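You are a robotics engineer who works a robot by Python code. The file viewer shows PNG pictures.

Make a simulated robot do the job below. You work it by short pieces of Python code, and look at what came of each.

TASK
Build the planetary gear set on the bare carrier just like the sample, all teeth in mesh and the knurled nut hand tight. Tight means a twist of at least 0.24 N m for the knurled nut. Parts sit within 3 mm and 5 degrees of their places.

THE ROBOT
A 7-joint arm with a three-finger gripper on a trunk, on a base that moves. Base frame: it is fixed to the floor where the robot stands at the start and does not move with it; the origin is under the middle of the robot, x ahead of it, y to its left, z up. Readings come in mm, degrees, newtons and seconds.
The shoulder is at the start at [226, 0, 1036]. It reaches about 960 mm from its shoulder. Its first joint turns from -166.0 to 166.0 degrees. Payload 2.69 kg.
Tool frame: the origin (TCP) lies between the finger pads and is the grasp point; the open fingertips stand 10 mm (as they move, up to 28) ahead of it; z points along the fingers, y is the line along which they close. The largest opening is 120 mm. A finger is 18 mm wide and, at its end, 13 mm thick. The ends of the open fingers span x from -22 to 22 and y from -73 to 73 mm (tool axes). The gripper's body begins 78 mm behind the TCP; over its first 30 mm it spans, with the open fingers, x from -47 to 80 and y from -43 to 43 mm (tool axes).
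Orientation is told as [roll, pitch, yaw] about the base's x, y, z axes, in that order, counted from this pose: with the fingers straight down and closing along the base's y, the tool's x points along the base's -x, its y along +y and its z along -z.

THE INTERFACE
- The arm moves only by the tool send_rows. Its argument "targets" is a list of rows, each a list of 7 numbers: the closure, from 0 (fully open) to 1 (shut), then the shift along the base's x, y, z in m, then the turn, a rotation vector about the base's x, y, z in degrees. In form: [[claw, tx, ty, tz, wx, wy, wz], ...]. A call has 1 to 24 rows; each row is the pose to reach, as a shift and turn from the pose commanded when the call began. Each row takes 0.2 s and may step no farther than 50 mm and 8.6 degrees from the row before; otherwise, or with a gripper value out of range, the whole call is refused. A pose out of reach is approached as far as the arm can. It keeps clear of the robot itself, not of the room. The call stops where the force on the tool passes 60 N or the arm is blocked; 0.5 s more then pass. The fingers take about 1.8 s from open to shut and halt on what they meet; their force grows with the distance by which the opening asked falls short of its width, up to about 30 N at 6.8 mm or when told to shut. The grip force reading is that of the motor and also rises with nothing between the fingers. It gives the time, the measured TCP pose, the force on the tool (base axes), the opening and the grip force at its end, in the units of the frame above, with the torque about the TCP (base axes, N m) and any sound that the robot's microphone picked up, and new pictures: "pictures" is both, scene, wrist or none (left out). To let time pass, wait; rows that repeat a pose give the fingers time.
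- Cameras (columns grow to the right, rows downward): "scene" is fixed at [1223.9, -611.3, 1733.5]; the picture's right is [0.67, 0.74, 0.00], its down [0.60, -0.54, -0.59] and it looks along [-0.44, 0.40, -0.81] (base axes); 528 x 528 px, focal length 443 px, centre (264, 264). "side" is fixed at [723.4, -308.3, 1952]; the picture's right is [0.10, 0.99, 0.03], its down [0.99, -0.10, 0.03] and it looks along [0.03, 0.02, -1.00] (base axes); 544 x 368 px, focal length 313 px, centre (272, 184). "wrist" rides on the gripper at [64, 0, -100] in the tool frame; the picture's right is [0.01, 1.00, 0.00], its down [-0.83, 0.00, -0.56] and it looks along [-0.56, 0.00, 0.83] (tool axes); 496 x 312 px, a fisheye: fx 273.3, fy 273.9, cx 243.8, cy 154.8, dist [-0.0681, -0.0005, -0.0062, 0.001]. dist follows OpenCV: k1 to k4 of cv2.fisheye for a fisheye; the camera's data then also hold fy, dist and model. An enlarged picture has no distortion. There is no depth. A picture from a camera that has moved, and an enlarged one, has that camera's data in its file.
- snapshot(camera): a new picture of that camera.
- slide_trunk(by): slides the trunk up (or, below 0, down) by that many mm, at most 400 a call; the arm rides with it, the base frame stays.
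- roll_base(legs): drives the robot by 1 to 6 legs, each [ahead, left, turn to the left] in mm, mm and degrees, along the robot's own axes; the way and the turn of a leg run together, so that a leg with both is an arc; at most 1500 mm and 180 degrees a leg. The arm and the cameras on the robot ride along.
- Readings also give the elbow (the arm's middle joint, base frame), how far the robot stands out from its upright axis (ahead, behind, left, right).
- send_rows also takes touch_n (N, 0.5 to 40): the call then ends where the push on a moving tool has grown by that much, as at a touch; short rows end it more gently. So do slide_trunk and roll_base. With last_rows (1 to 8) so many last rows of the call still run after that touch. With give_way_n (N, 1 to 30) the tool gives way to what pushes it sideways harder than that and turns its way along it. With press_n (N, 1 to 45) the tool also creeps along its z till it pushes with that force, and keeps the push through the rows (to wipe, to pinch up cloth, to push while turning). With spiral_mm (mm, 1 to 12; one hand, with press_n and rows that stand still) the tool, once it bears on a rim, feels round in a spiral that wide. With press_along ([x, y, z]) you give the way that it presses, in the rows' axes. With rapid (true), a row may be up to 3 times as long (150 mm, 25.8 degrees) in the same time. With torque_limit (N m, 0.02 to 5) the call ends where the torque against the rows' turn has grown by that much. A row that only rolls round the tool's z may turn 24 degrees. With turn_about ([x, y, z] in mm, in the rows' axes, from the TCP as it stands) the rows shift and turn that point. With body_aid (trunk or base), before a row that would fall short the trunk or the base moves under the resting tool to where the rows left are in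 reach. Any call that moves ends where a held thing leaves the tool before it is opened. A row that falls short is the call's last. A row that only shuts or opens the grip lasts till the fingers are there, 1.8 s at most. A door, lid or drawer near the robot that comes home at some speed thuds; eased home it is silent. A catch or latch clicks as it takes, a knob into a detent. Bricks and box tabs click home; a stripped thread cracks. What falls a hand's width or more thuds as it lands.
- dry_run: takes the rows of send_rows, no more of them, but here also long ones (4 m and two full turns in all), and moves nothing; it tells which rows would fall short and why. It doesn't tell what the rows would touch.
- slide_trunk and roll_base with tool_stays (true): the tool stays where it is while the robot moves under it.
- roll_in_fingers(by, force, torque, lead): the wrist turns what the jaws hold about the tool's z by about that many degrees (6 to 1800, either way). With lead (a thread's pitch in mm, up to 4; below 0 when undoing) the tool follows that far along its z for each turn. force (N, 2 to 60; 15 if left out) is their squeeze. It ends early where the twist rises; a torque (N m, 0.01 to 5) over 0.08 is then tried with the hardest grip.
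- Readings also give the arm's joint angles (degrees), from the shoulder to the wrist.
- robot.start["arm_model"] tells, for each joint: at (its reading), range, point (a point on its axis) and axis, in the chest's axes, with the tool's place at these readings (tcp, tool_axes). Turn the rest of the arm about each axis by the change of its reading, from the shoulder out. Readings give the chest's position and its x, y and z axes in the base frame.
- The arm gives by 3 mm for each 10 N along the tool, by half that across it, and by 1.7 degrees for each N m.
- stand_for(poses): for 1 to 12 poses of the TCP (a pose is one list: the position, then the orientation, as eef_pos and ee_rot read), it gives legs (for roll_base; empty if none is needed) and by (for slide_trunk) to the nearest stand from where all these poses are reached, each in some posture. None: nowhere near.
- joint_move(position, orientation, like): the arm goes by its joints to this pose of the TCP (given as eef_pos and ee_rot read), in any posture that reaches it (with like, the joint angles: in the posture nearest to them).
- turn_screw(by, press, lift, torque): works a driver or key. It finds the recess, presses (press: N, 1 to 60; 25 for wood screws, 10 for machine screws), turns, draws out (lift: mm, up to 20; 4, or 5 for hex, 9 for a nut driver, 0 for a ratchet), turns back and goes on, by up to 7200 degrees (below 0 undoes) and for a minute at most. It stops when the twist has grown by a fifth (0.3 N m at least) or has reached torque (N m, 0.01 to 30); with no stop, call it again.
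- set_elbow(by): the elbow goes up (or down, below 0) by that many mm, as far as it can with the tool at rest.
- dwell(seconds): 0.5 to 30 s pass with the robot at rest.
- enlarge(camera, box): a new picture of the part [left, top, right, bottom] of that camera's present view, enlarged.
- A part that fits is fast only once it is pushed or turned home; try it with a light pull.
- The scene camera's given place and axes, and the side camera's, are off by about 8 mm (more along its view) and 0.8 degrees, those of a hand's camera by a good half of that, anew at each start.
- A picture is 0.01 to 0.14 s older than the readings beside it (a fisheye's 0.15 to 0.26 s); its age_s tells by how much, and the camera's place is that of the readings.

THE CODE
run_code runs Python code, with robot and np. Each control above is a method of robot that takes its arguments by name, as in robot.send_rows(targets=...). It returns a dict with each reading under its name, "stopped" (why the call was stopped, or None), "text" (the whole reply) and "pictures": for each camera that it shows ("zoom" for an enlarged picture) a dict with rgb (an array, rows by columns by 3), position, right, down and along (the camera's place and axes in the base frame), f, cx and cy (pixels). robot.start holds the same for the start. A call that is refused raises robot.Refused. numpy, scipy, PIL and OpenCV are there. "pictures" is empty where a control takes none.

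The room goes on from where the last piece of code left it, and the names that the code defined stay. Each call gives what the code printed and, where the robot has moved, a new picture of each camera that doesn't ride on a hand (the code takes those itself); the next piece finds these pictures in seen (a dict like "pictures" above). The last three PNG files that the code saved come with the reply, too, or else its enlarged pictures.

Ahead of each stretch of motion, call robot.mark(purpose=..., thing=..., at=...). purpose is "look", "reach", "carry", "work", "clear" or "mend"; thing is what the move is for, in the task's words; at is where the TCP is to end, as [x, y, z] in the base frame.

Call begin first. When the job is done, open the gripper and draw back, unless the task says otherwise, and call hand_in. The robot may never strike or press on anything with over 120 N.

Request:
begin()

```text
The code runs in /workdir/runs/start0.
time_s: 0.0
eef_pos: [617.5, 180.3, 1107.4]
ee_rot: [0.0, 0.0, -0.1]
force: [0.8, -0.5, 0.3]
ft_torque: [-0.01, -0.02, 0.02]
width: 119.8
gripper_force: 0.1
joint angles: [-77.4, 110.1, 59.8, 97.2, -116.2, -115.2, -31.2]
elbow: [327.0, 318.2, 1175.5]
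trunk travel left (down, up): [-613.0, 0.0]
robot x, y, heading: [-2.2, 0.1, 0.1]
stands out: [668.0, 306.0, 388.0, 306.0]
chest position: [126.1, -0.6, 1035.5]
chest axes: [[1.0, 0.0, 0.0], [0.0, 1.0, 0.0], [0.0, 0.0, 1.0]]
at 0 s; pictures: scene, side
```

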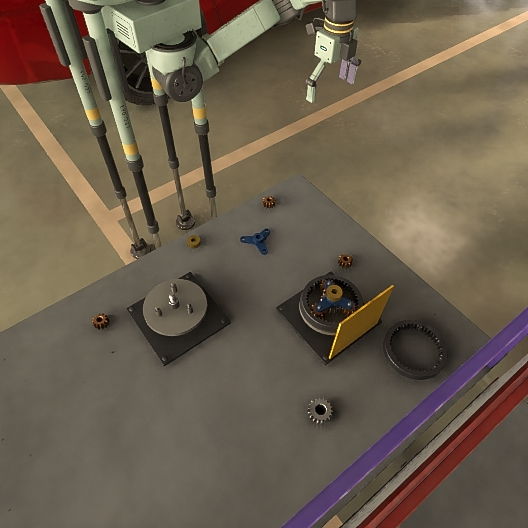

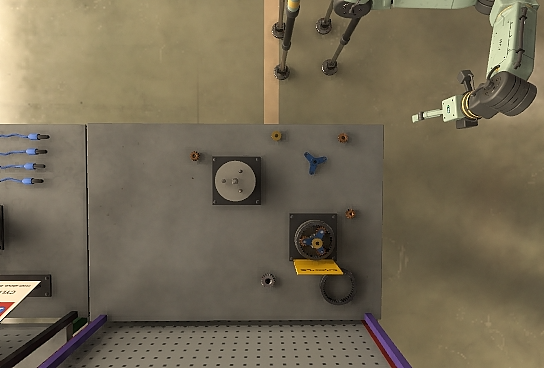

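```python
from PIL import Image
import json
print(robot.start.keys())
print(robot.start['text'])
print(robot.start['arm_model'])
for k,v in robot.start['pictures'].items():
    print(k,{a:b for a,b in v.items() if a!='rgb'})
def save(p,name,scale=1):
    im=Image.fromarray(np.asarray(p['rgb']).astype(np.uint8))
    if scale!=1: im=im.resize((int(im.width*scale),int(im.height*scale)),Image.LANCZOS)
    im.save(name)
def zoom(cam,box,name=None):
    r=robot.enlarge(camera=cam,box=box)
    p=r['pictures']['zoom']
    if name: save(p,name)
    return p
z1=zoom('scene',[285,260,375,350],'a.png')
z2=zoom('scene',[130,265,220,355],'b.png')
z3=zoom('side',[286,210,346,270],'c.png')
print({a:b for a,b in z1.items() if a!='rgb'}, z1['rgb'].shape)
```

```text
dict_keys(['stopped', 'text', 'time_s', 'eef_pos', 'ee_rot', 'force', 'ft_torque', 'width', 'gripper_force', 'joint angles', 'elbow', 'trunk travel left (down, up)', 'robot x, y, heading', 'stands out', 'chest position', 'chest axes', 'pictures', 'arm_model'])
time_s: 0.0
eef_pos: [617.5, 180.3, 1107.4]
ee_rot: [0.0, 0.0, -0.1]
force: [0.8, -0.5, 0.3]
ft_torque: [-0.01, -0.02, 0.02]
width: 119.8
gripper_force: 0.1
joint angles: [-77.4, 110.1, 59.8, 97.2, -116.2, -115.2, -31.2]
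elbow: [327.0, 318.2, 1175.5]
trunk travel left (down, up): [-613.0, 0.0]
robot x, y, heading: [-2.2, 0.1, 0.1]
stands out: [668.0, 306.0, 388.0, 306.0]
chest position: [126.1, -0.6, 1035.5]
chest axes: [[1.0, 0.0, 0.0], [0.0, 1.0, 0.0], [0.0, 0.0, 1.0]]
{'at': [-77.44, 110.06, 59.81, 97.2, -116.18, -115.16, -31.21], 'range': [[-164.0, 164.0], [-66.0, 124.0], [-147.0, 147.0], [2.0, 147.0], [-164.0, 164.0], [-115.0, 115.0], [-172.0, 172.0]], 'point': [[100.0, 0.0, 100.0], [100.0, 0.0, 0.0], [122.1, 99.0, 37.0], [202.0, 317.5, 140.1], [301.9, 294.1, 203.3], [491.4, 179.4, 307.4], [491.5, 179.4, 237.4]], 'axis': [[0.0, 0.0, -1.0], [0.9761, -0.2175, 0.0], [0.2043, 0.9169, 0.3429], [0.5553, 0.18, -0.812], [0.7742, -0.4684, 0.4256], [-0.5176, -0.8556, -0.0002], [0.0005, -0.0001, -1.0]], 'slides': [False, False, False, False, False, False, False], 'tcp': [491.5, 179.4, 72.0], 'tool_axes': [[-1.0, -0.0007, -0.0005], [-0.0007, 1.0, -0.0001], [0.0005, -0.0001, -1.0]]}
scene {'position': array([1223.9, -611.3, 1733.5]), 'right': array([0.6681, 0.7441, 0.    ]), 'down': array([ 0.5999, -0.5386, -0.5916]), 'along': array([-0.4403,  0.3952, -0.8062]), 'f': 443.1, 'cx': 264.0, 'cy': 264.0, 'age_s': 0.02}
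wrist {'position': array([ 554.5,  179.1, 1207.5]), 'right': array([-5.8e-03,  1.0e+00,  1.0e-04]), 'down': array([0.8302, 0.0048, 0.5574]), 'along': array([ 0.5574,  0.0034, -0.8302]), 'f': 273.3, 'cx': 243.8, 'cy': 154.8, 'fy': 273.9, 'dist': array([-0.0681, -0.0005, -0.0062,  0.001 ]), 'model': 'fisheye', 'age_s': 0.193}
side {'position': array([ 723.4, -308.3, 1952. ]), 'right': array([0.1017, 0.9945, 0.0269]), 'down': array([ 0.9944, -0.1024,  0.0272]), 'along': array([ 0.0298,  0.024 , -0.9993]), 'f': 313.1, 'cx': 272.0, 'cy': 184.0, 'age_s': 0.046}
{'position': array([1223.9, -611.3, 1733.5]), 'right': array([0.6681, 0.7441, 0.    ]), 'down': array([ 0.5999, -0.5386, -0.5916]), 'along': array([-0.4403,  0.3952, -0.8062]), 'f': 2599.3, 'cx': -123.2, 'cy': 23.5, 'age_s': 0.02} (528, 528, 3)
at 0 s; pictures: a.png, b.png, c.png
```

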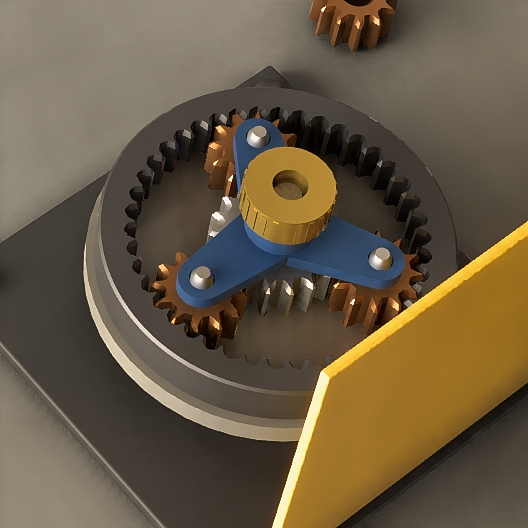

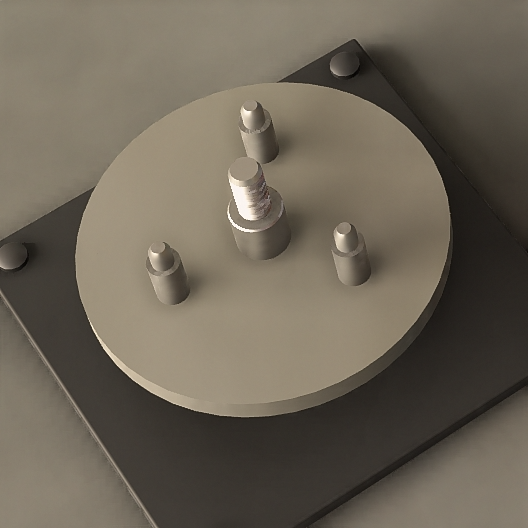

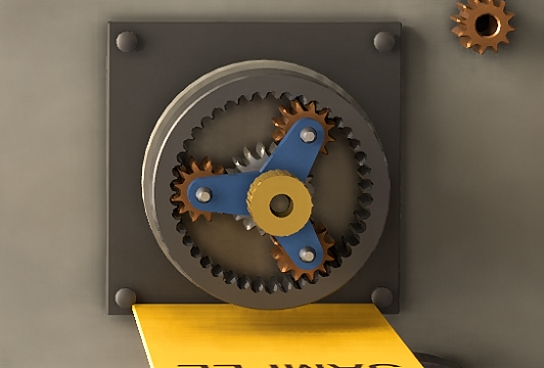

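```python
def tile(ps,name,cols=3,size=None):
    ims=[Image.fromarray(np.asarray(p['rgb'] if isinstance(p,dict) else p).astype(np.uint8)) for p in ps]
    if size: ims=[i.resize((size,int(i.height*size/i.width)),Image.LANCZOS) for i in ims]
    w=max(i.width for i in ims);h=max(i.height for i in ims)
    rows=(len(ims)+cols-1)//cols
    T=Image.new('RGB',(w*cols,h*rows))
    for k,i in enumerate(ims): T.paste(i,((k%cols)*w,(k//cols)*h))
    T.save(name)
def zc(cam,u,v,h):
    if cam=='side':
        w=h*544/368
        return zoom(cam,[u-w,v-h,u+w,v+h])
    return zoom(cam,[u-h,v-h,u+h,v+h])
scn={'p1':(101,321),'nut':(194,241),'p2':(269,202),'spider':(257,240),'p3':(345,261),'sun':(320,410),'ring':(415,349),'car':(176,308),'sam':(330,305)}
sid={'p1':(196,156),'nut':(276,135),'p2':(343,138),'spider':(315,162),'p3':(351,214),'sun':(268,280),'ring':(337,288),'car':(236,181),'sam':(315,240)}
ZS={k:zc('scene',*v,44 if k in('ring','car','sam') else 22) for k,v in scn.items()}
ZT={k:zc('side',*v,30 if k in('ring','car','sam') else 16) for k,v in sid.items()}
tile([ZS[k] for k in ['p1','nut','p2','spider','p3','sun']],'a.png')
tile([ZT[k] for k in ['p1','nut','p2','spider','p3','sun']],'b.png')
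tile([ZS['ring'],ZT['ring'],ZT['car'],robot.start['pictures']['wrist']],'c.png',cols=2)
```

```text
at 0 s; pictures: a.png, b.png, c.png
```

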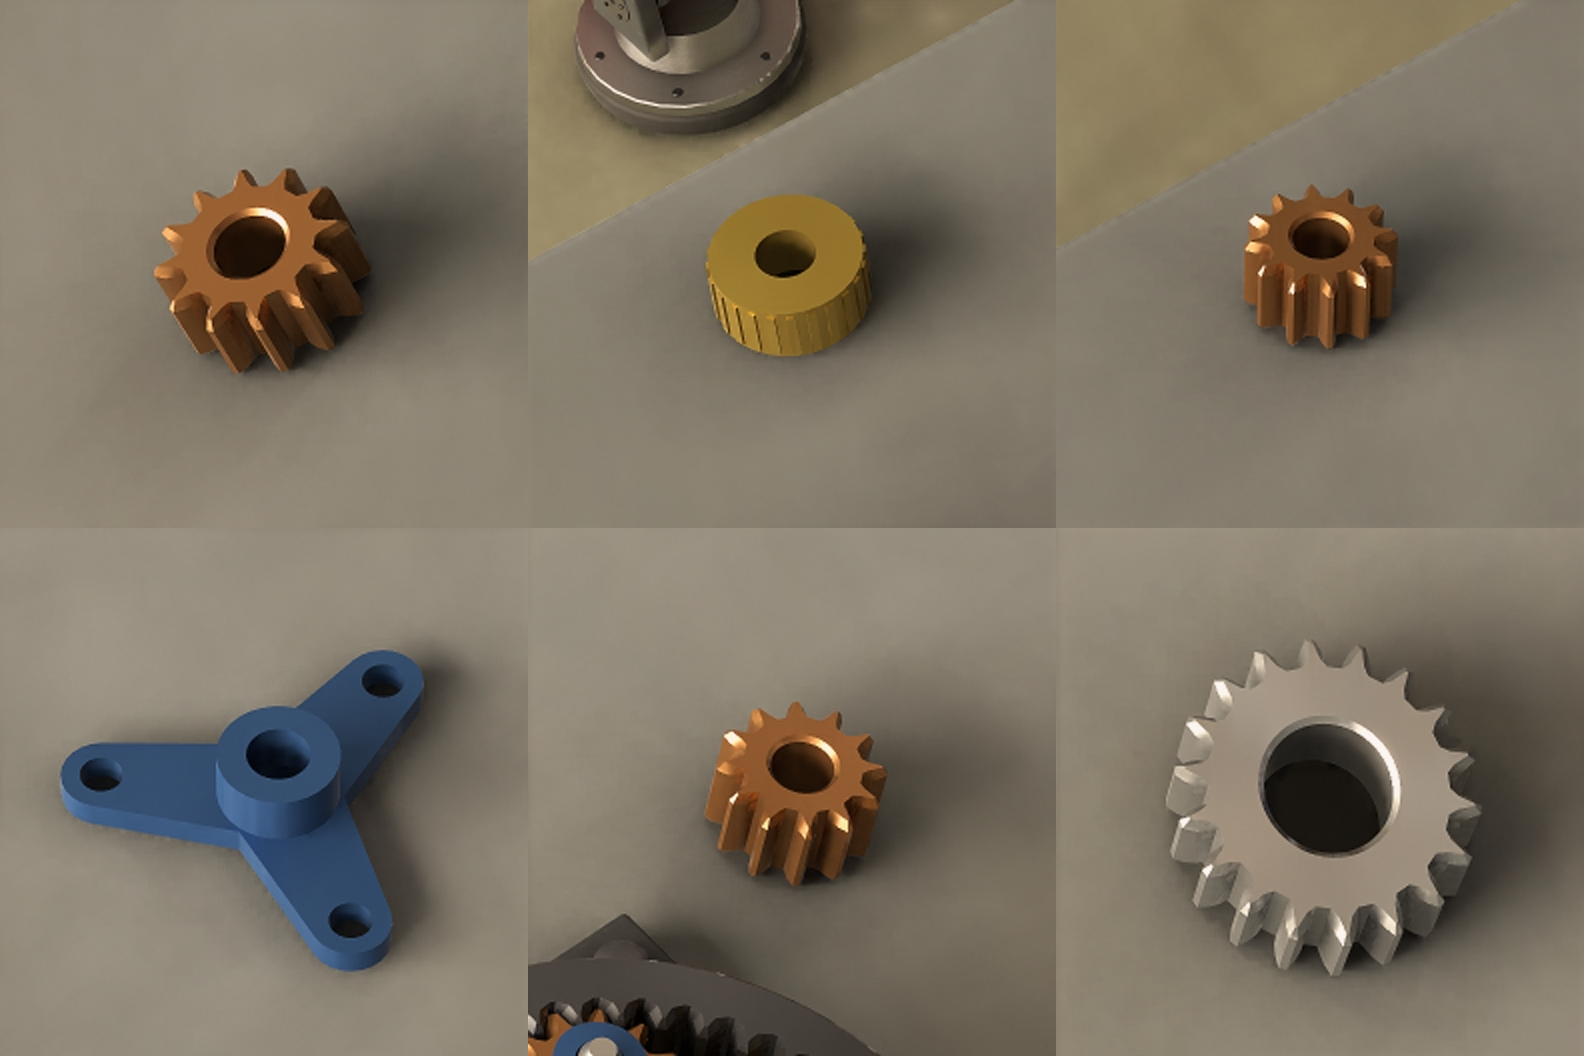

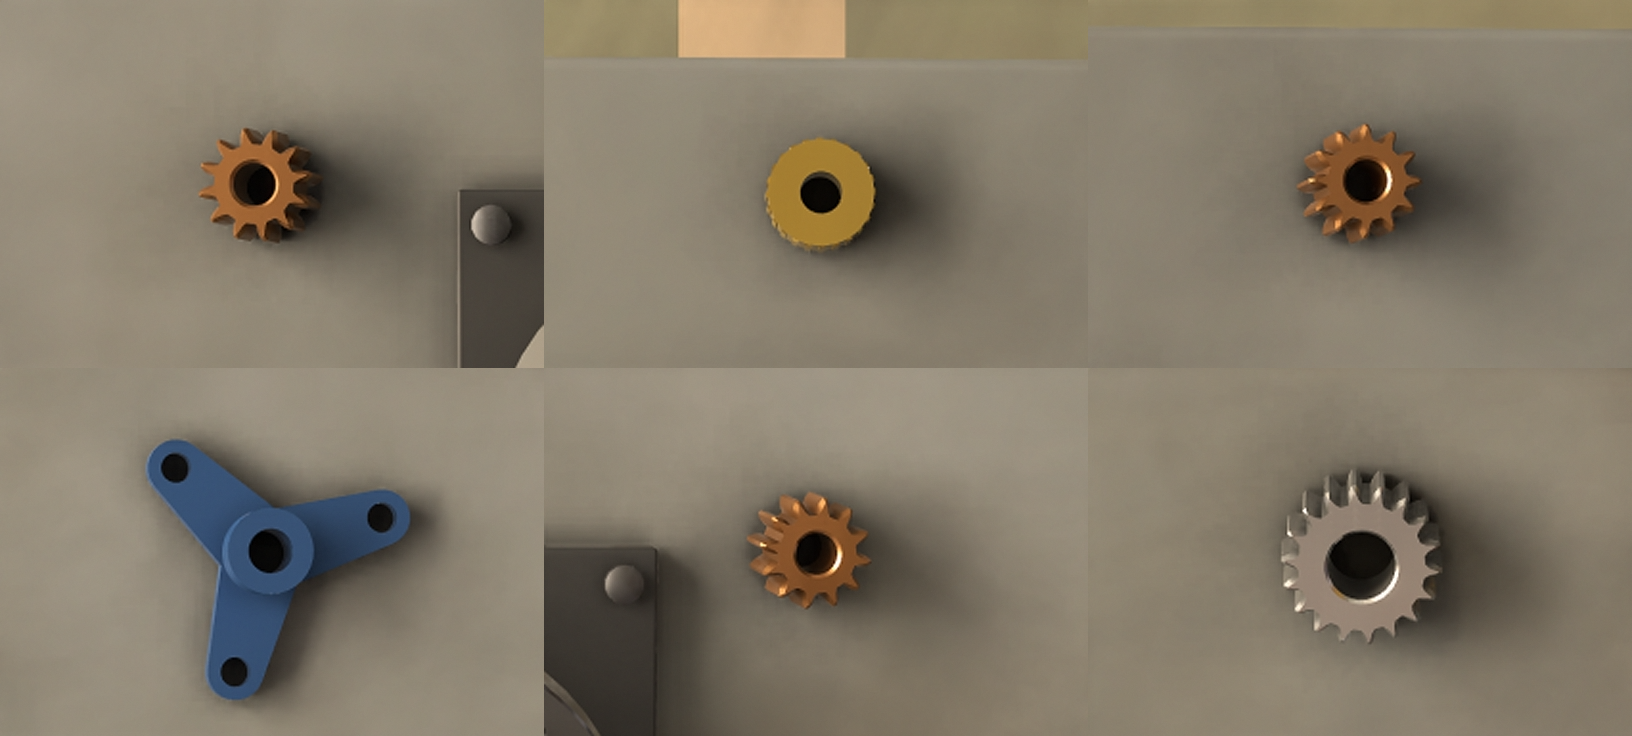

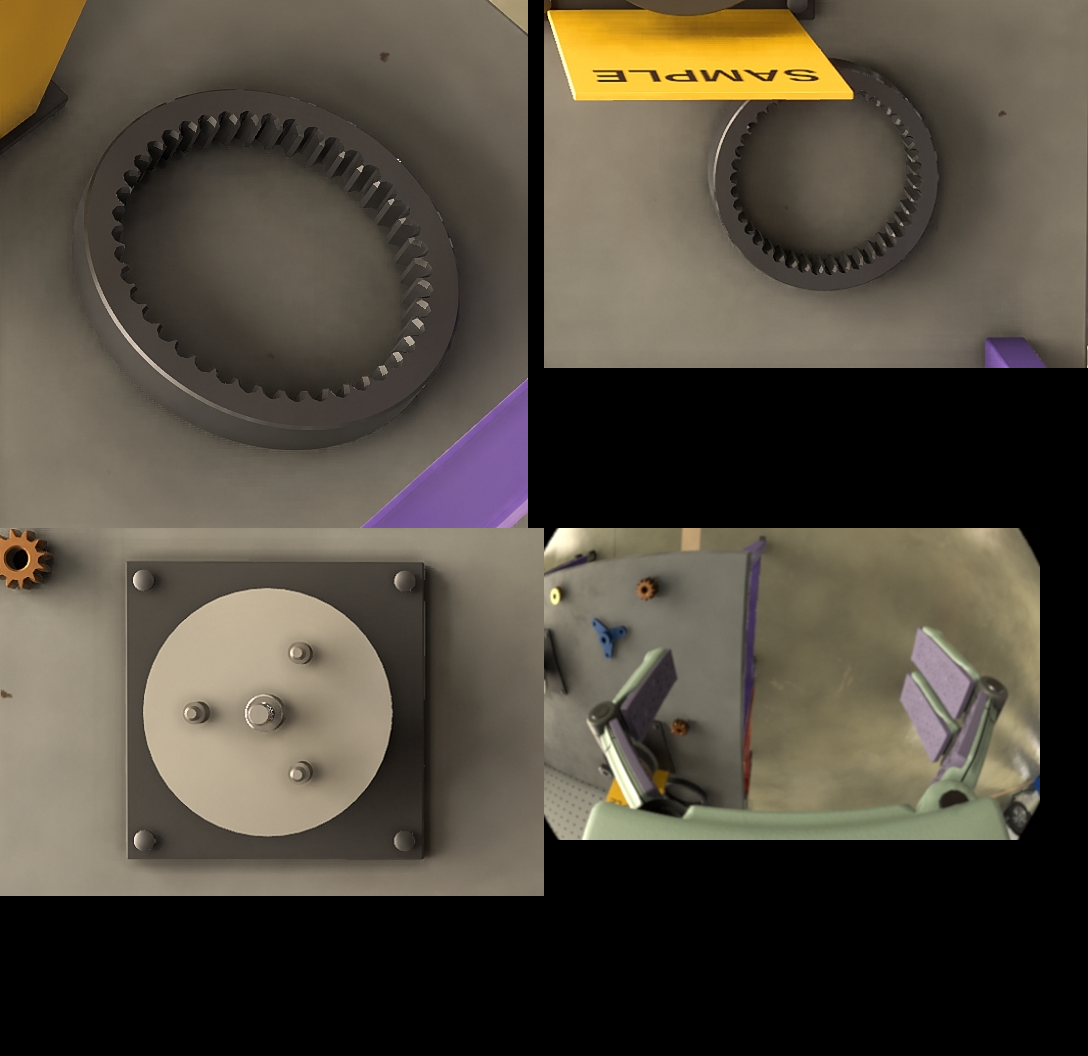

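```python
import cv2
from scipy.spatial.transform import Rotation as Rot
from scipy.optimize import least_squares
np.set_printoptions(precision=2,suppress=True,linewidth=150)
def axes(p): return np.array([p['right'],p['down'],p['along']],float)
def ray(p,u,v):
    if p.get('model')=='fisheye':
        K=np.array([[p['f'],0,p['cx']],[0,p['fy'],p['cy']],[0,0,1]])
        x,y=cv2.fisheye.undistortPoints(np.array([[[u,v]]],float),K,np.array(p['dist'],float))[0,0]
    else:
        x=(u-p['cx'])/p['f'];y=(v-p['cy'])/p.get('fy',p['f'])
    d=np.array([x,y,1])@axes(p)
    return np.array(p['position'],float),d/np.linalg.norm(d)
def proj(p,P):
    P=np.atleast_2d(np.array(P,float))
    c=(P-p['position'])@np.linalg.inv(axes(p))
    if p.get('model')=='fisheye':
        r=np.hypot(c[:,0],c[:,1]);th=np.arctan2(r,c[:,2]);k=p['dist']
        td=th*(1+k[0]*th**2+k[1]*th**4+k[2]*th**6+k[3]*th**8)
        return np.c_[p['cx']+p['f']*td*c[:,0]/r,p['cy']+p['fy']*td*c[:,1]/r]
    return np.c_[p['cx']+p['f']*c[:,0]/c[:,2],p['cy']+p.get('fy',p['f'])*c[:,1]/c[:,2]]
def onz(p,u,v,z):
    o,d=ray(p,u,v);return o+d*(z-o[2])/d[2]
def tri(*obs):
    A=np.zeros((3,3));b=np.zeros(3);rs=[]
    for p,u,v in obs:
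        o,d=ray(p,u,v);M=np.eye(3)-np.outer(d,d);A+=M;b+=M@o;rs.append((o,M))
    X=np.linalg.solve(A,b)
    return X,[round(float(np.linalg.norm(M@(X-o))),2) for o,M in rs]
pts={'p1':('p1',(249,243),(254,183)),'nut':('nut',(785-528,253),(821-544,192)),'p2':('p2',(1322-1056,235),(1368-1088,180)),
'spider':('spider',(278,754-528),(270,551-368)),'sh1':('spider',(100,774-528),(175,468-368)),'sh2':('spider',(382,681-528),(380,518-368)),'sh3':('spider',(350,920-528),(234,672-368)),
'p3':('p3',(803-528,765-528),(818-544,554-368)),'sun':('sun',(1329-1056,786-528),(1362-1088,567-368)),'ring':('ring',(271,258),(826-544,175)),}
for k,(n,a,b) in pts.items():
    print(k,*tri((ZS[n],*a),(ZT[n],*b)))
tile([ZS['car'],ZT['car'],ZS['sam'],ZT['sam']],'a.png',cols=2)
```

```text
p1 [ 627.33 -549.12  867.64] [12.33, 12.33]
nut [ 586.17 -260.95  873.  ] [12.1, 12.1]
p2 [616.88 -32.97 885.89] [11.46, 11.46]
spider [ 689.5  -137.52  879.32] [10.5, 10.5]
sh1 [ 661.22 -162.19  867.26] [11.01, 11.01]
sh2 [ 682.57 -101.7   868.92] [10.63, 10.63]
sh3 [ 724.66 -149.44  866.53] [10.06, 10.06]
p3 [882.09 -28.   880.92] [8.36, 8.36]
sun [1089.99 -334.63  866.07] [5.44, 5.44]
ring [1135.01  -89.69  868.07] [4.86, 4.86]
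at 0 s; pictures: a.png
```

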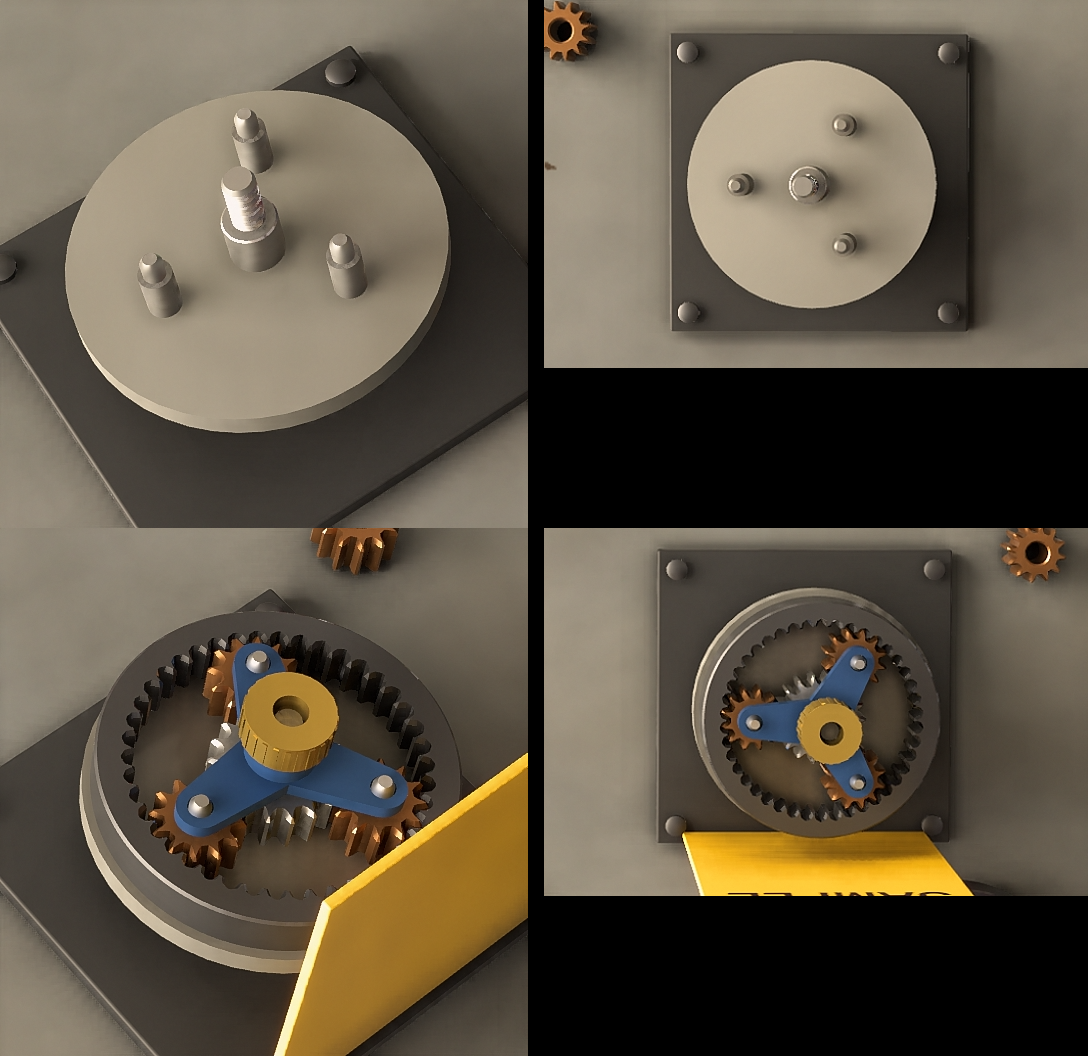

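```python
def zw(u,v,h):
    w=h*496/312
    u=min(max(u,w),496-w);v=min(max(v,h),312-h)
    return zoom('wrist',[u-w,v-h,u+w,v+h])
W0={'p2':zw(103,61,26),'spider':zw(62,110,26),'nut':zw(12,68,26),'p3':zw(136,199,26),'ring':zw(140,262,26),'sun':zw(62,243,26)}
tile(list(W0.values()),'a.png')
for k,p in W0.items(): print(k,{a:b for a,b in p.items() if a!='rgb'})
F0=[zw(100,170,65),zw(410,170,80)]
tile(F0,'b.png',cols=2)
G0=[zc('scene',332,65,44),zc('side',445,110,30)]
tile(G0,'c.png',cols=2)
```

```text
p2 {'position': array([ 554.5,  179.1, 1207.5]), 'right': array([-0.01,  1.  ,  0.  ]), 'down': array([0.83, 0.  , 0.56]), 'along': array([ 0.56,  0.  , -0.83]), 'f': 926.9, 'cx': 862.6, 'cy': 655.8, 'age_s': 0.193}
spider {'position': array([ 554.5,  179.1, 1207.5]), 'right': array([-0.01,  1.  ,  0.  ]), 'down': array([0.83, 0.  , 0.56]), 'along': array([ 0.56,  0.  , -0.83]), 'f': 764.3, 'cx': 938.4, 'cy': 425.9, 'age_s': 0.193}
nut {'position': array([ 554.5,  179.1, 1207.5]), 'right': array([-0.01,  1.  ,  0.  ]), 'down': array([0.83, 0.  , 0.56]), 'along': array([ 0.56,  0.  , -0.83]), 'f': 508.6, 'cx': 856.8, 'cy': 513.6, 'age_s': 0.193}
p3 {'position': array([ 554.5,  179.1, 1207.5]), 'right': array([-0.01,  1.  ,  0.  ]), 'down': array([0.83, 0.  , 0.56]), 'along': array([ 0.56,  0.  , -0.83]), 'f': 1255.1, 'cx': 809.2, 'cy': 14.9, 'age_s': 0.193}
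ring {'position': array([ 554.5,  179.1, 1207.5]), 'right': array([-0.01,  1.  ,  0.  ]), 'down': array([0.83, 0.  , 0.56]), 'along': array([ 0.56,  0.  , -0.83]), 'f': 1117.8, 'cx': 766.9, 'cy': -279.3, 'age_s': 0.193}
sun {'position': array([ 554.5,  179.1, 1207.5]), 'right': array([-0.01,  1.  ,  0.  ]), 'down': array([0.83, 0.  , 0.56]), 'along': array([ 0.56,  0.  , -0.83]), 'f': 655.9, 'cx': 884.6, 'cy': -64.2, 'age_s': 0.193}
at 0 s; pictures: a.png, b.png, c.png
```

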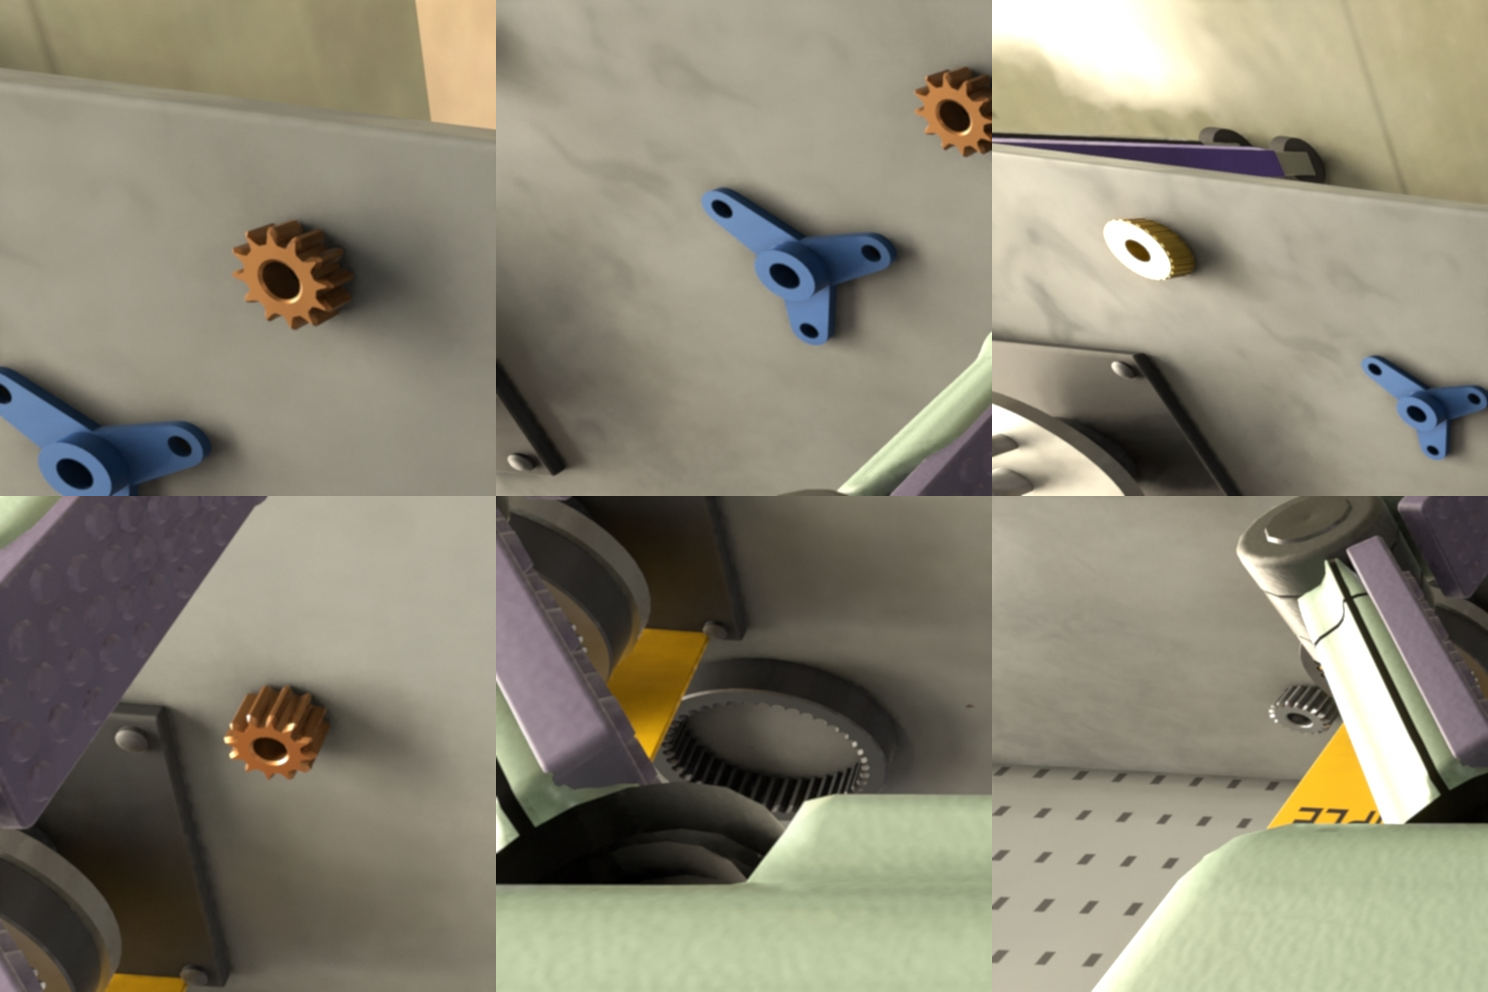

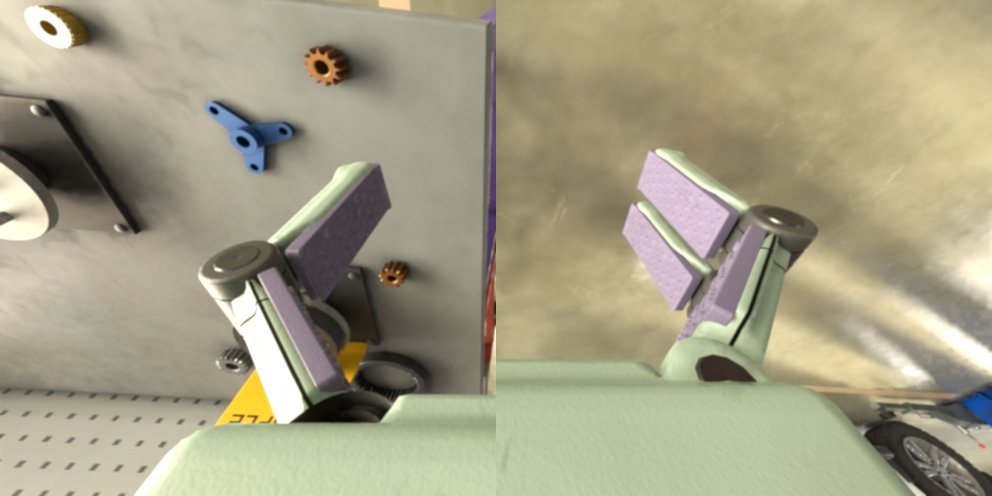

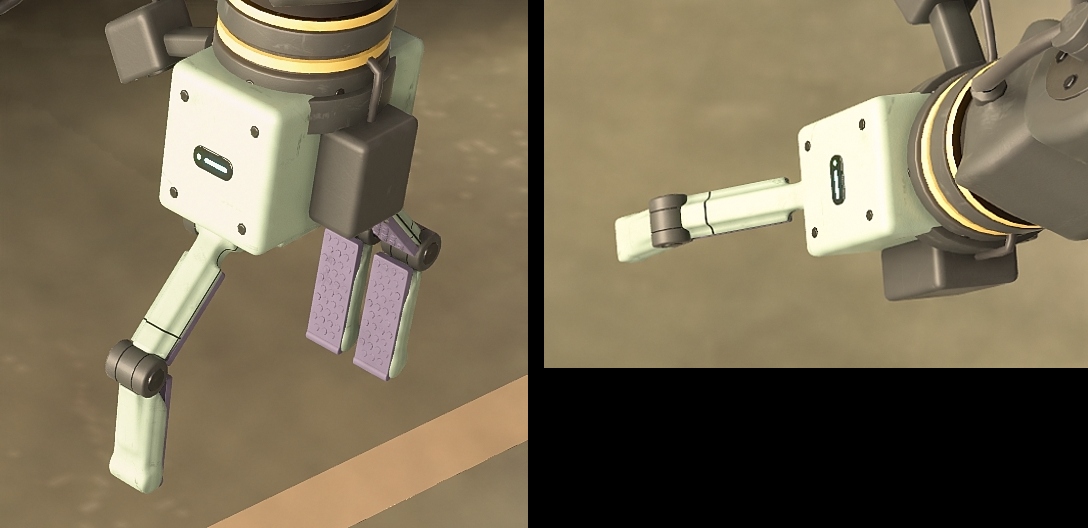

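```python
CAL={'scene':np.zeros(6),'side':np.zeros(6),'wrist':np.zeros(6)}
def orth(A):
    u,s,vt=np.linalg.svd(A);return u@vt
def corr(p,cam,c=None):
    c=CAL[cam] if c is None else c
    A=orth(axes(p));q=dict(p)
    q['position']=np.array(p['position'])+c[:3]@A
    B=Rot.from_rotvec(np.radians(c[3:6])).as_matrix().T@A
    q['right'],q['down'],q['along']=B
    return q
R0=np.diag([-1.,1,-1])
def toolR(rot): return Rot.from_euler('xyz',rot,degrees=True).as_matrix()@R0
def tool2base(r,P): return np.array(r['eef_pos'])+np.array(P,float)@toolR(r['ee_rot']).T
OBS=[]
for k,(n,a,b) in pts.items():
    if k=='ring': continue
    OBS+= [('scene',ZS[n],k,*a,1.5),('side',ZT[n],k,*b,1.5)]
for k,a,b in [('stud',(239,179),(804-544,185)),('pinA',(150,260),(737-544,185)),('pinB',(246,115),(841-544,124)),('pinC',(341,240),(842-544,245)),('b_c2',(341,70),(948-544,53))]:
    OBS+= [('scene',ZS['car'],k,*a,1.),('side',ZT['car'],k,*b,1.)]
for k,a,b in [('snut',(289,709-528),(831-544,733-528)),('spinA',(200,803-528),(754-544,723-528)),('spinB',(258,659-528),(860-544,663-528)),('spinC',(383,783-528),(859-544,783-528))]:
    OBS+= [('scene',ZS['sam'],k,*a,1.),('side',ZT['sam'],k,*b,1.)]
OBS+=[('scene',ZS['ring'],'spot1',384,57,1),('side',ZT['ring'],'spot1',1002-544,113,1),('wrist',W0['ring'],'spot1',969-496,706-496,1.5)]
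OBS+=[('wrist',W0['p2'],'p2',279,279,1.5),('wrist',W0['spider'],'spider',784-496,275,1.5),('wrist',W0['spider'],'sh1',722-496,208,1.5),('wrist',W0['spider'],'sh2',871-496,253,1.5),('wrist',W0['spider'],'sh3',809-496,330,1.5),
 ('wrist',W0['nut'],'nut',1138-992,250,1.5),('wrist',W0['nut'],'b_c2',1122-992,369,2),('wrist',W0['p3'],'p3',270,749-496,1.5),('wrist',W0['sun'],'sun',1299-992,718-496,1.5)]
for k,a,b in [('g1',(184,95),(807-544,146)),('g2',(255,132),(862-544,124)),('g3',(173,192),(815-544,232)),('g4',(241,229),(869-544,215))]:
    OBS+= [('scene',G0[0],k,*a,1.),('side',G0[1],k,*b,1.)]
# fingertip pad corners
st=robot.start
KNOWN={'f1':(tool2base(st,[22,60,10]),1.0),'f2':(tool2base(st,[4,60,10]),1.),'f3':(tool2base(st,[-4,60,10]),1.),'f4':(tool2base(st,[-22,60,10]),1.),'f5':(tool2base(st,[9,-60,10]),1.),'f6':(tool2base(st,[-9,-60,10]),1.)}
OBS+=[('wrist',F0[1],'f1',649-496,151,2),('wrist',F0[1],'f2',637-496,188,2),('wrist',F0[1],'f3',632-496,205,2),('wrist',F0[1],'f4',622-496,233,2),('wrist',F0[0],'f5',380,164,2),('wrist',F0[0],'f6',391,205,2),
('scene',G0[0],'f1',305,338,2),('scene',G0[0],'f2',338,354,2),('scene',G0[0],'f3',353,363,2),('scene',G0[0],'f4',387,380,2)]
SAMEZ=[['p1','p2','p3','sun'],['sh1','sh2','sh3'],['pinA','pinB','pinC','spinA','spinB','spinC']]
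PT={}
def BA(verbose=True):
    names=sorted({o[2] for o in OBS})
    for n in names:
        if n not in PT:
            PT[n]=KNOWN[n][0] if n in KNOWN else tri(*[(corr(o[1],o[0]),o[3],o[4]) for o in OBS if o[2]==n])[0]
    cams=['scene','side','wrist']
    x0=np.r_[np.concatenate([CAL[c] for c in cams]),np.concatenate([PT[n] for n in names])]
    def un(x): return {c:x[6*i:6*i+6] for i,c in enumerate(cams)},{n:x[18+3*i:21+3*i] for i,n in enumerate(names)}
    def res(x):
        C,P=un(x);r=[];cache={}
        for cam,p,n,u,v,s in OBS:
            if id(p) not in cache: cache[id(p)]=corr(p,cam,C[cam])
            r+=list((proj(cache[id(p)],P[n])[0]-[u,v])/s)
        for c in cams:
            k=0.55 if c=='wrist' else 1
            r+=list(C[c]/(k*np.array([5,5,8,.5,.5,.5])))
        for n,(X,s) in KNOWN.items():
            if n in P: r+=list((P[n]-X)/s)
        for g in SAMEZ:
            z=np.array([P[n][2] for n in g if n in P]);r+=list((z-z.mean())/0.2)
        return np.array(r)
    s=least_squares(res,x0,loss='soft_l1',f_scale=2)
    C,P=un(s.x);CAL.update(C);PT.update(P)
    cov=np.linalg.inv(s.jac.T@s.jac);sd=un(np.sqrt(np.diag(cov)))
    if verbose:
        for c in cams: print(c,CAL[c],sd[0][c])
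        for n in names: print(n,PT[n],sd[1][n])
        r=res(s.x)
        for i,o in enumerate(OBS):
            if np.abs(r[2*i:2*i+2]).max()>2: print('res',o[0],o[2],r[2*i:2*i+2])
        print('cost',s.cost)
BA()
```

```text
scene [-2.81  3.79  5.98 -0.41  1.18  0.47] [3.38 3.02 5.28 0.11 0.14 0.16]
side [ 3.95  3.52 -4.17 -0.26 -0.6  -0.17] [3.83 3.62 4.19 0.18 0.19 0.18]
wrist [-1.49 -1.01 -2.25 -0.3  -0.03 -0.26] [0.72 0.6  0.95 0.11 0.16 0.17]
b_c2 [ 674.01 -332.12  858.16] [1.92 2.63 1.87]
f1 [ 595.66  240.16 1097.2 ] [0.67 0.73 0.77]
f2 [ 613.39  240.33 1097.49] [0.68 0.72 0.75]
f3 [ 621.84  240.26 1097.54] [0.69 0.73 0.75]
f4 [ 639.52  240.5  1097.51] [0.71 0.74 0.75]
f5 [ 608.67  120.48 1097.45] [0.76 0.78 0.91]
f6 [ 626.18  120.26 1097.27] [0.79 0.78 0.9 ]
g1 [ 609.25  110.33 1248.16] [1.4  1.9  1.25]
g2 [ 597.57  151.05 1216.19] [1.34 1.86 1.22]
g3 [ 635.98  125.32 1218.68] [1.36 1.99 1.28]
g4 [ 627.21  167.15 1185.45] [1.3  1.96 1.27]
nut [ 597.64 -258.71  861.06] [1.67 2.31 1.74]
p1 [ 640.15 -548.07  866.6 ] [2.53 3.63 1.58]
p2 [627.62 -26.59 866.66] [1.07 1.33 1.56]
p3 [896.45 -24.69 866.58] [1.69 1.54 1.56]
pinA [ 735.95 -450.73  925.87] [2.28 3.13 1.62]
pinB [ 709.4  -391.08  925.88] [2.09 2.85 1.62]
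pinC [ 773.97 -397.54  925.86] [2.18 2.88 1.62]
sh1 [ 673.15 -159.14  853.12] [1.42 1.86 1.63]
sh2 [694.67 -97.65 853.12] [1.29 1.62 1.62]
sh3 [ 737.27 -146.85  853.13] [1.47 1.82 1.63]
snut [ 966.98 -164.33  951.18] [2.17 2.07 1.81]
spider [ 701.67 -134.41  865.15] [1.38 1.76 1.62]
spinA [ 963.45 -201.63  925.87] [2.23 2.19 1.62]
spinB [ 936.74 -141.78  925.85] [2.02 1.95 1.62]
spinC [1001.53 -148.33  925.88] [2.28 2.07 1.62]
spot1 [1129.98   18.25  846.67] [2.65 1.98 1.85]
stud [ 739.61 -412.87  941.91] [2.18 2.94 1.83]
sun [1102.74 -337.97  866.62] [3.06 2.91 1.58]
res scene g1 [-28.72   0.49]
res side g1 [3.48 1.47]
res scene g2 [-56.36   0.5 ]
res side g2 [3.38 1.48]
res scene g3 [56.44 -0.51]
res side g3 [-3.76 -1.56]
res scene g4 [34.74 -0.51]
res side g4 [-3.6  -1.57]
cost 370.6071254954201
at 0 s; pictures: none, as the robot has not moved
```

```python
OBS=[o for o in OBS if o[2] not in('g1','g2','g3','g4')]
for k in ('g1','g2','g3','g4'): PT.pop(k)
for k,a,b in [('g1',(184,95),(862-544,124)),('g2',(255,132),(869-544,215)),('g3',(173,192),(807-544,146)),('g4',(241,229),(815-544,232))]:
    OBS+= [('scene',G0[0],k,*a,1.),('side',G0[1],k,*b,1.)]
BA()
B0=[zoom('scene',[290,250,528,488]),zoom('side',[220,220,440,368])]
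tile(B0,'a.png',cols=2,size=800)
save(zoom('scene',[0,0,300,300]),'b.png',1.5)
save(zw(60,240,70),'c.png',1.5)
```

```text
scene [-2.51  3.27  7.03 -0.42  1.18  0.48] [3.32 2.97 5.27 0.11 0.14 0.16]
side [ 1.53  3.24 -3.22 -0.27 -0.46 -0.18] [3.59 2.75 4.18 0.13 0.19 0.18]
wrist [-1.47 -1.01 -2.23 -0.3  -0.02 -0.27] [0.72 0.6  0.95 0.11 0.16 0.17]
b_c2 [ 674.04 -331.61  858.56] [1.91 2.62 1.86]
f1 [ 595.67  240.17 1097.2 ] [0.67 0.73 0.77]
f2 [ 613.39  240.33 1097.49] [0.68 0.72 0.75]
f3 [ 621.83  240.26 1097.54] [0.69 0.73 0.75]
f4 [ 639.51  240.5  1097.52] [0.71 0.74 0.74]
f5 [ 608.69  120.5  1097.45] [0.76 0.78 0.91]
f6 [ 626.2   120.28 1097.28] [0.79 0.78 0.9 ]
g1 [ 599.99  137.4  1235.56] [1.   1.25 1.11]
g2 [ 634.19  137.64 1235.25] [0.97 1.28 1.13]
g3 [ 600.16  137.1  1199.53] [0.97 1.21 1.09]
g4 [ 633.97  137.73 1199.09] [0.95 1.23 1.1 ]
nut [ 597.74 -258.29  861.45] [1.66 2.3  1.73]
p1 [ 640.2  -547.28  866.93] [2.52 3.62 1.57]
p2 [627.62 -26.36 866.98] [1.07 1.32 1.55]
p3 [896.21 -24.44 866.9 ] [1.69 1.53 1.55]
pinA [ 735.93 -450.12  926.28] [2.27 3.11 1.58]
pinB [ 709.42 -390.56  926.29] [2.08 2.83 1.58]
pinC [ 773.9  -397.    926.28] [2.17 2.86 1.58]
sh1 [ 673.13 -158.8   853.45] [1.41 1.85 1.62]
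sh2 [694.62 -97.36 853.46] [1.28 1.61 1.62]
sh3 [ 737.19 -146.51  853.47] [1.47 1.81 1.62]
snut [ 966.7  -164.11  951.6 ] [2.16 2.05 1.75]
spider [ 701.62 -134.09  865.48] [1.38 1.75 1.62]
spinA [ 963.17 -201.33  926.28] [2.22 2.17 1.58]
spinB [ 936.49 -141.54  926.26] [2.01 1.93 1.58]
spinC [1001.2  -148.09  926.29] [2.27 2.05 1.58]
spot1 [1129.54   18.52  847.01] [2.64 1.96 1.83]
stud [ 739.6  -412.32  942.34] [2.17 2.92 1.79]
sun [1102.28 -337.42  866.95] [3.05 2.9  1.57]
cost 11.879128905248866
at 0 s; pictures: a.png, b.png, c.png
```

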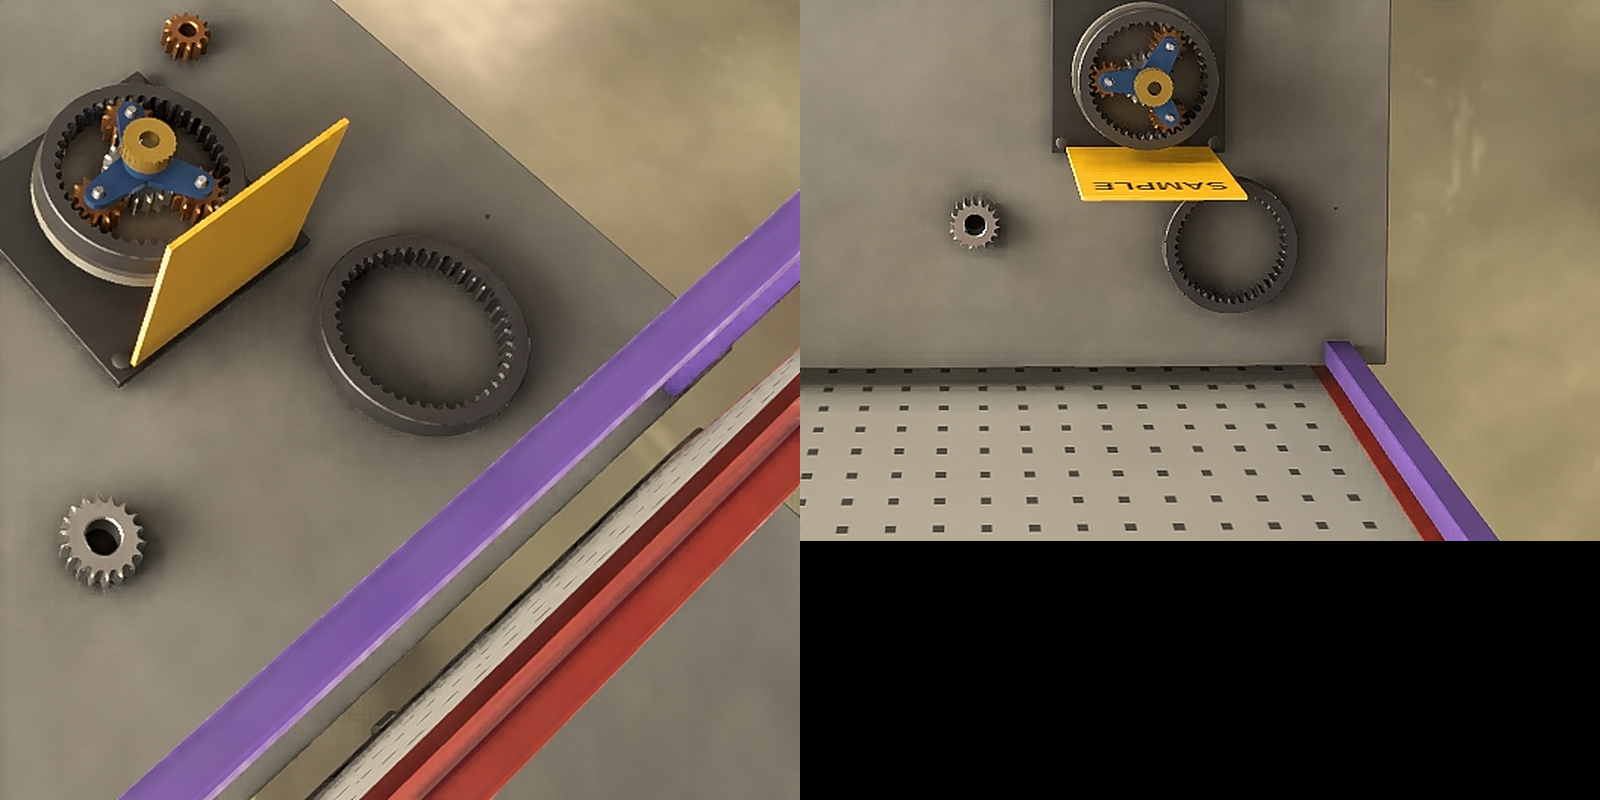

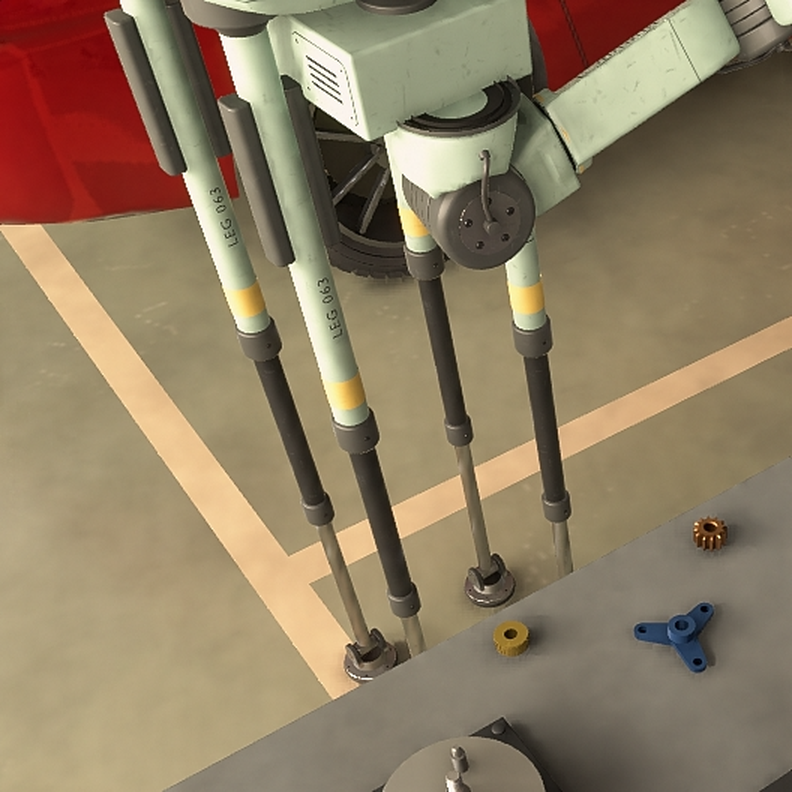

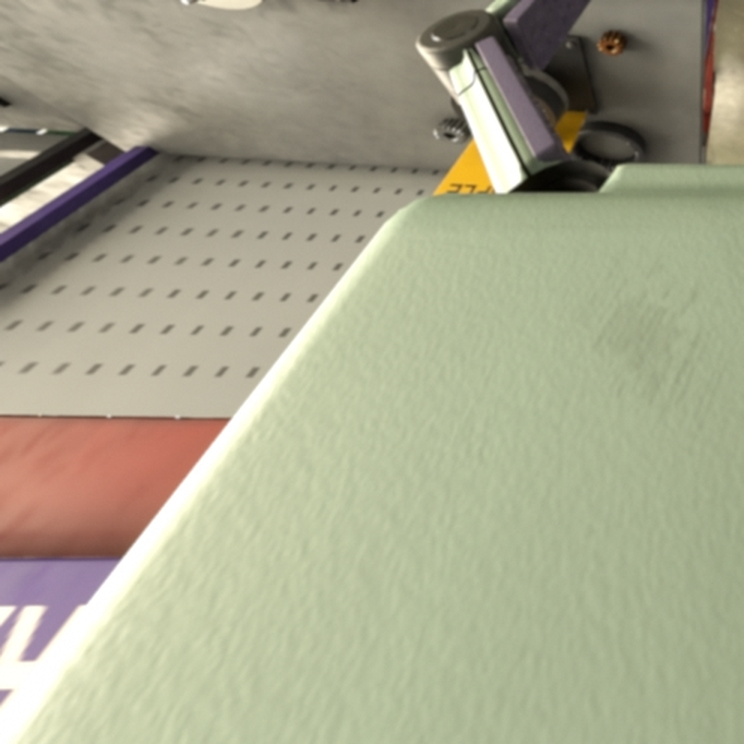

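```python
from PIL import ImageDraw
def rect(p,cam,c,z,half,ppm=8,grid=10):
    # top-down view: right=+y, down=+x
    q=corr(p,cam);n=int(2*half*ppm)
    g=(np.arange(n)+.5)/ppm-half
    X,Y=np.meshgrid(c[0]+g,c[1]+g,indexing='ij')
    uv=proj(q,np.c_[X.ravel(),Y.ravel(),np.full(X.size,z)]).reshape(n,n,2).astype(np.float32)-0.5
    im=cv2.remap(np.asarray(p['rgb']).astype(np.uint8),uv[...,0],uv[...,1],cv2.INTER_CUBIC)
    if grid:
        for a in np.arange(-(half//grid)*grid,half+1e-6,grid):
            for b in np.arange(-(half//grid)*grid,half+1e-6,grid):
                cv2.circle(im,(int((a+half)*ppm),int((b+half)*ppm)),1,(0,255,0) if (a or b) else (255,0,0),-1)
    return im
s=528/800;t=544/800
S0,T0=corr(B0[0],'scene'),corr(B0[1],'side')
for n,a,b in [('signTL',(170,245),(1083-800,199)),('signTR',(346,121),(1247-800,198)),('signBL',(133,362),(1067-800,148)),('post',(665,385),(1326-800,343))]:
    print(n,*tri((S0,a[0]*s,a[1]*s),(T0,b[0]*t,b[1]*t)))
print('ring',tri((corr(ZS['ring'],'scene'),271,258),(corr(ZT['ring'],'side'),826-544,175)))
TS=corr(robot.start['pictures']['side'],'side')
for u,v in [(383,124),(88,124),(381,319),(110,321)]: print(onz(TS,u,v,847))
tile([rect(ZS['ring'],'scene',[1148,-90],867,65,6),rect(ZT['ring'],'side',[1148,-90],867,65,6)],'a.png',cols=2)
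tile([rect(Z[k],c,PT[k],PT[k][2],26,10,5) for Z,c in((ZS,'scene'),(ZT,'side')) for k in ('sun','p1','nut')],'b.png')
# carrier heights along its axes
q=corr(z2,'scene')
im=cv2.resize(np.asarray(z2['rgb']).astype(np.uint8),None,fx=2,fy=2,interpolation=cv2.INTER_CUBIC)
def circ(im,q,c,z,r,sc,col=(0,255,0),n=60):
    a=np.linspace(0,2*np.pi,n,endpoint=False)
    for u,v in proj(q,np.c_[c[0]+r*np.cos(a),c[1]+r*np.sin(a),np.full(n,z)])*sc: cv2.circle(im,(int(u),int(v)),1,col,-1)
circ(im,q,PT['stud'],895,68,2)
circ(im,q,PT['stud'],895,10,2,n=20);circ(im,q,PT['stud'],916,10,2,n=20)
for k in 'ABC':
    circ(im,q,PT['pin'+k],895,6,2,n=14);circ(im,q,PT['pin'+k],916,6,2,n=14)
Image.fromarray(im).save('c.png')
```

```text
signTL [1039.63 -241.04 1010.81] [0.14, 0.14]
signTR [1054.39 -102.88 1007.01] [0.15, 0.15]
signBL [1039.28 -240.74  856.68] [0.44, 0.44]
post [1273.34    3.96  833.38] [4.59, 4.59]
ring (array([1150.32,  -90.01,  859.91]), [0.62, 0.62])
[591.46 122.7  847.  ]
[ 492.3 -906.9  847. ]
[1289.28   54.12  847.  ]
[1191.96 -911.61  847.  ]
at 0 s; pictures: a.png, b.png, c.png
```

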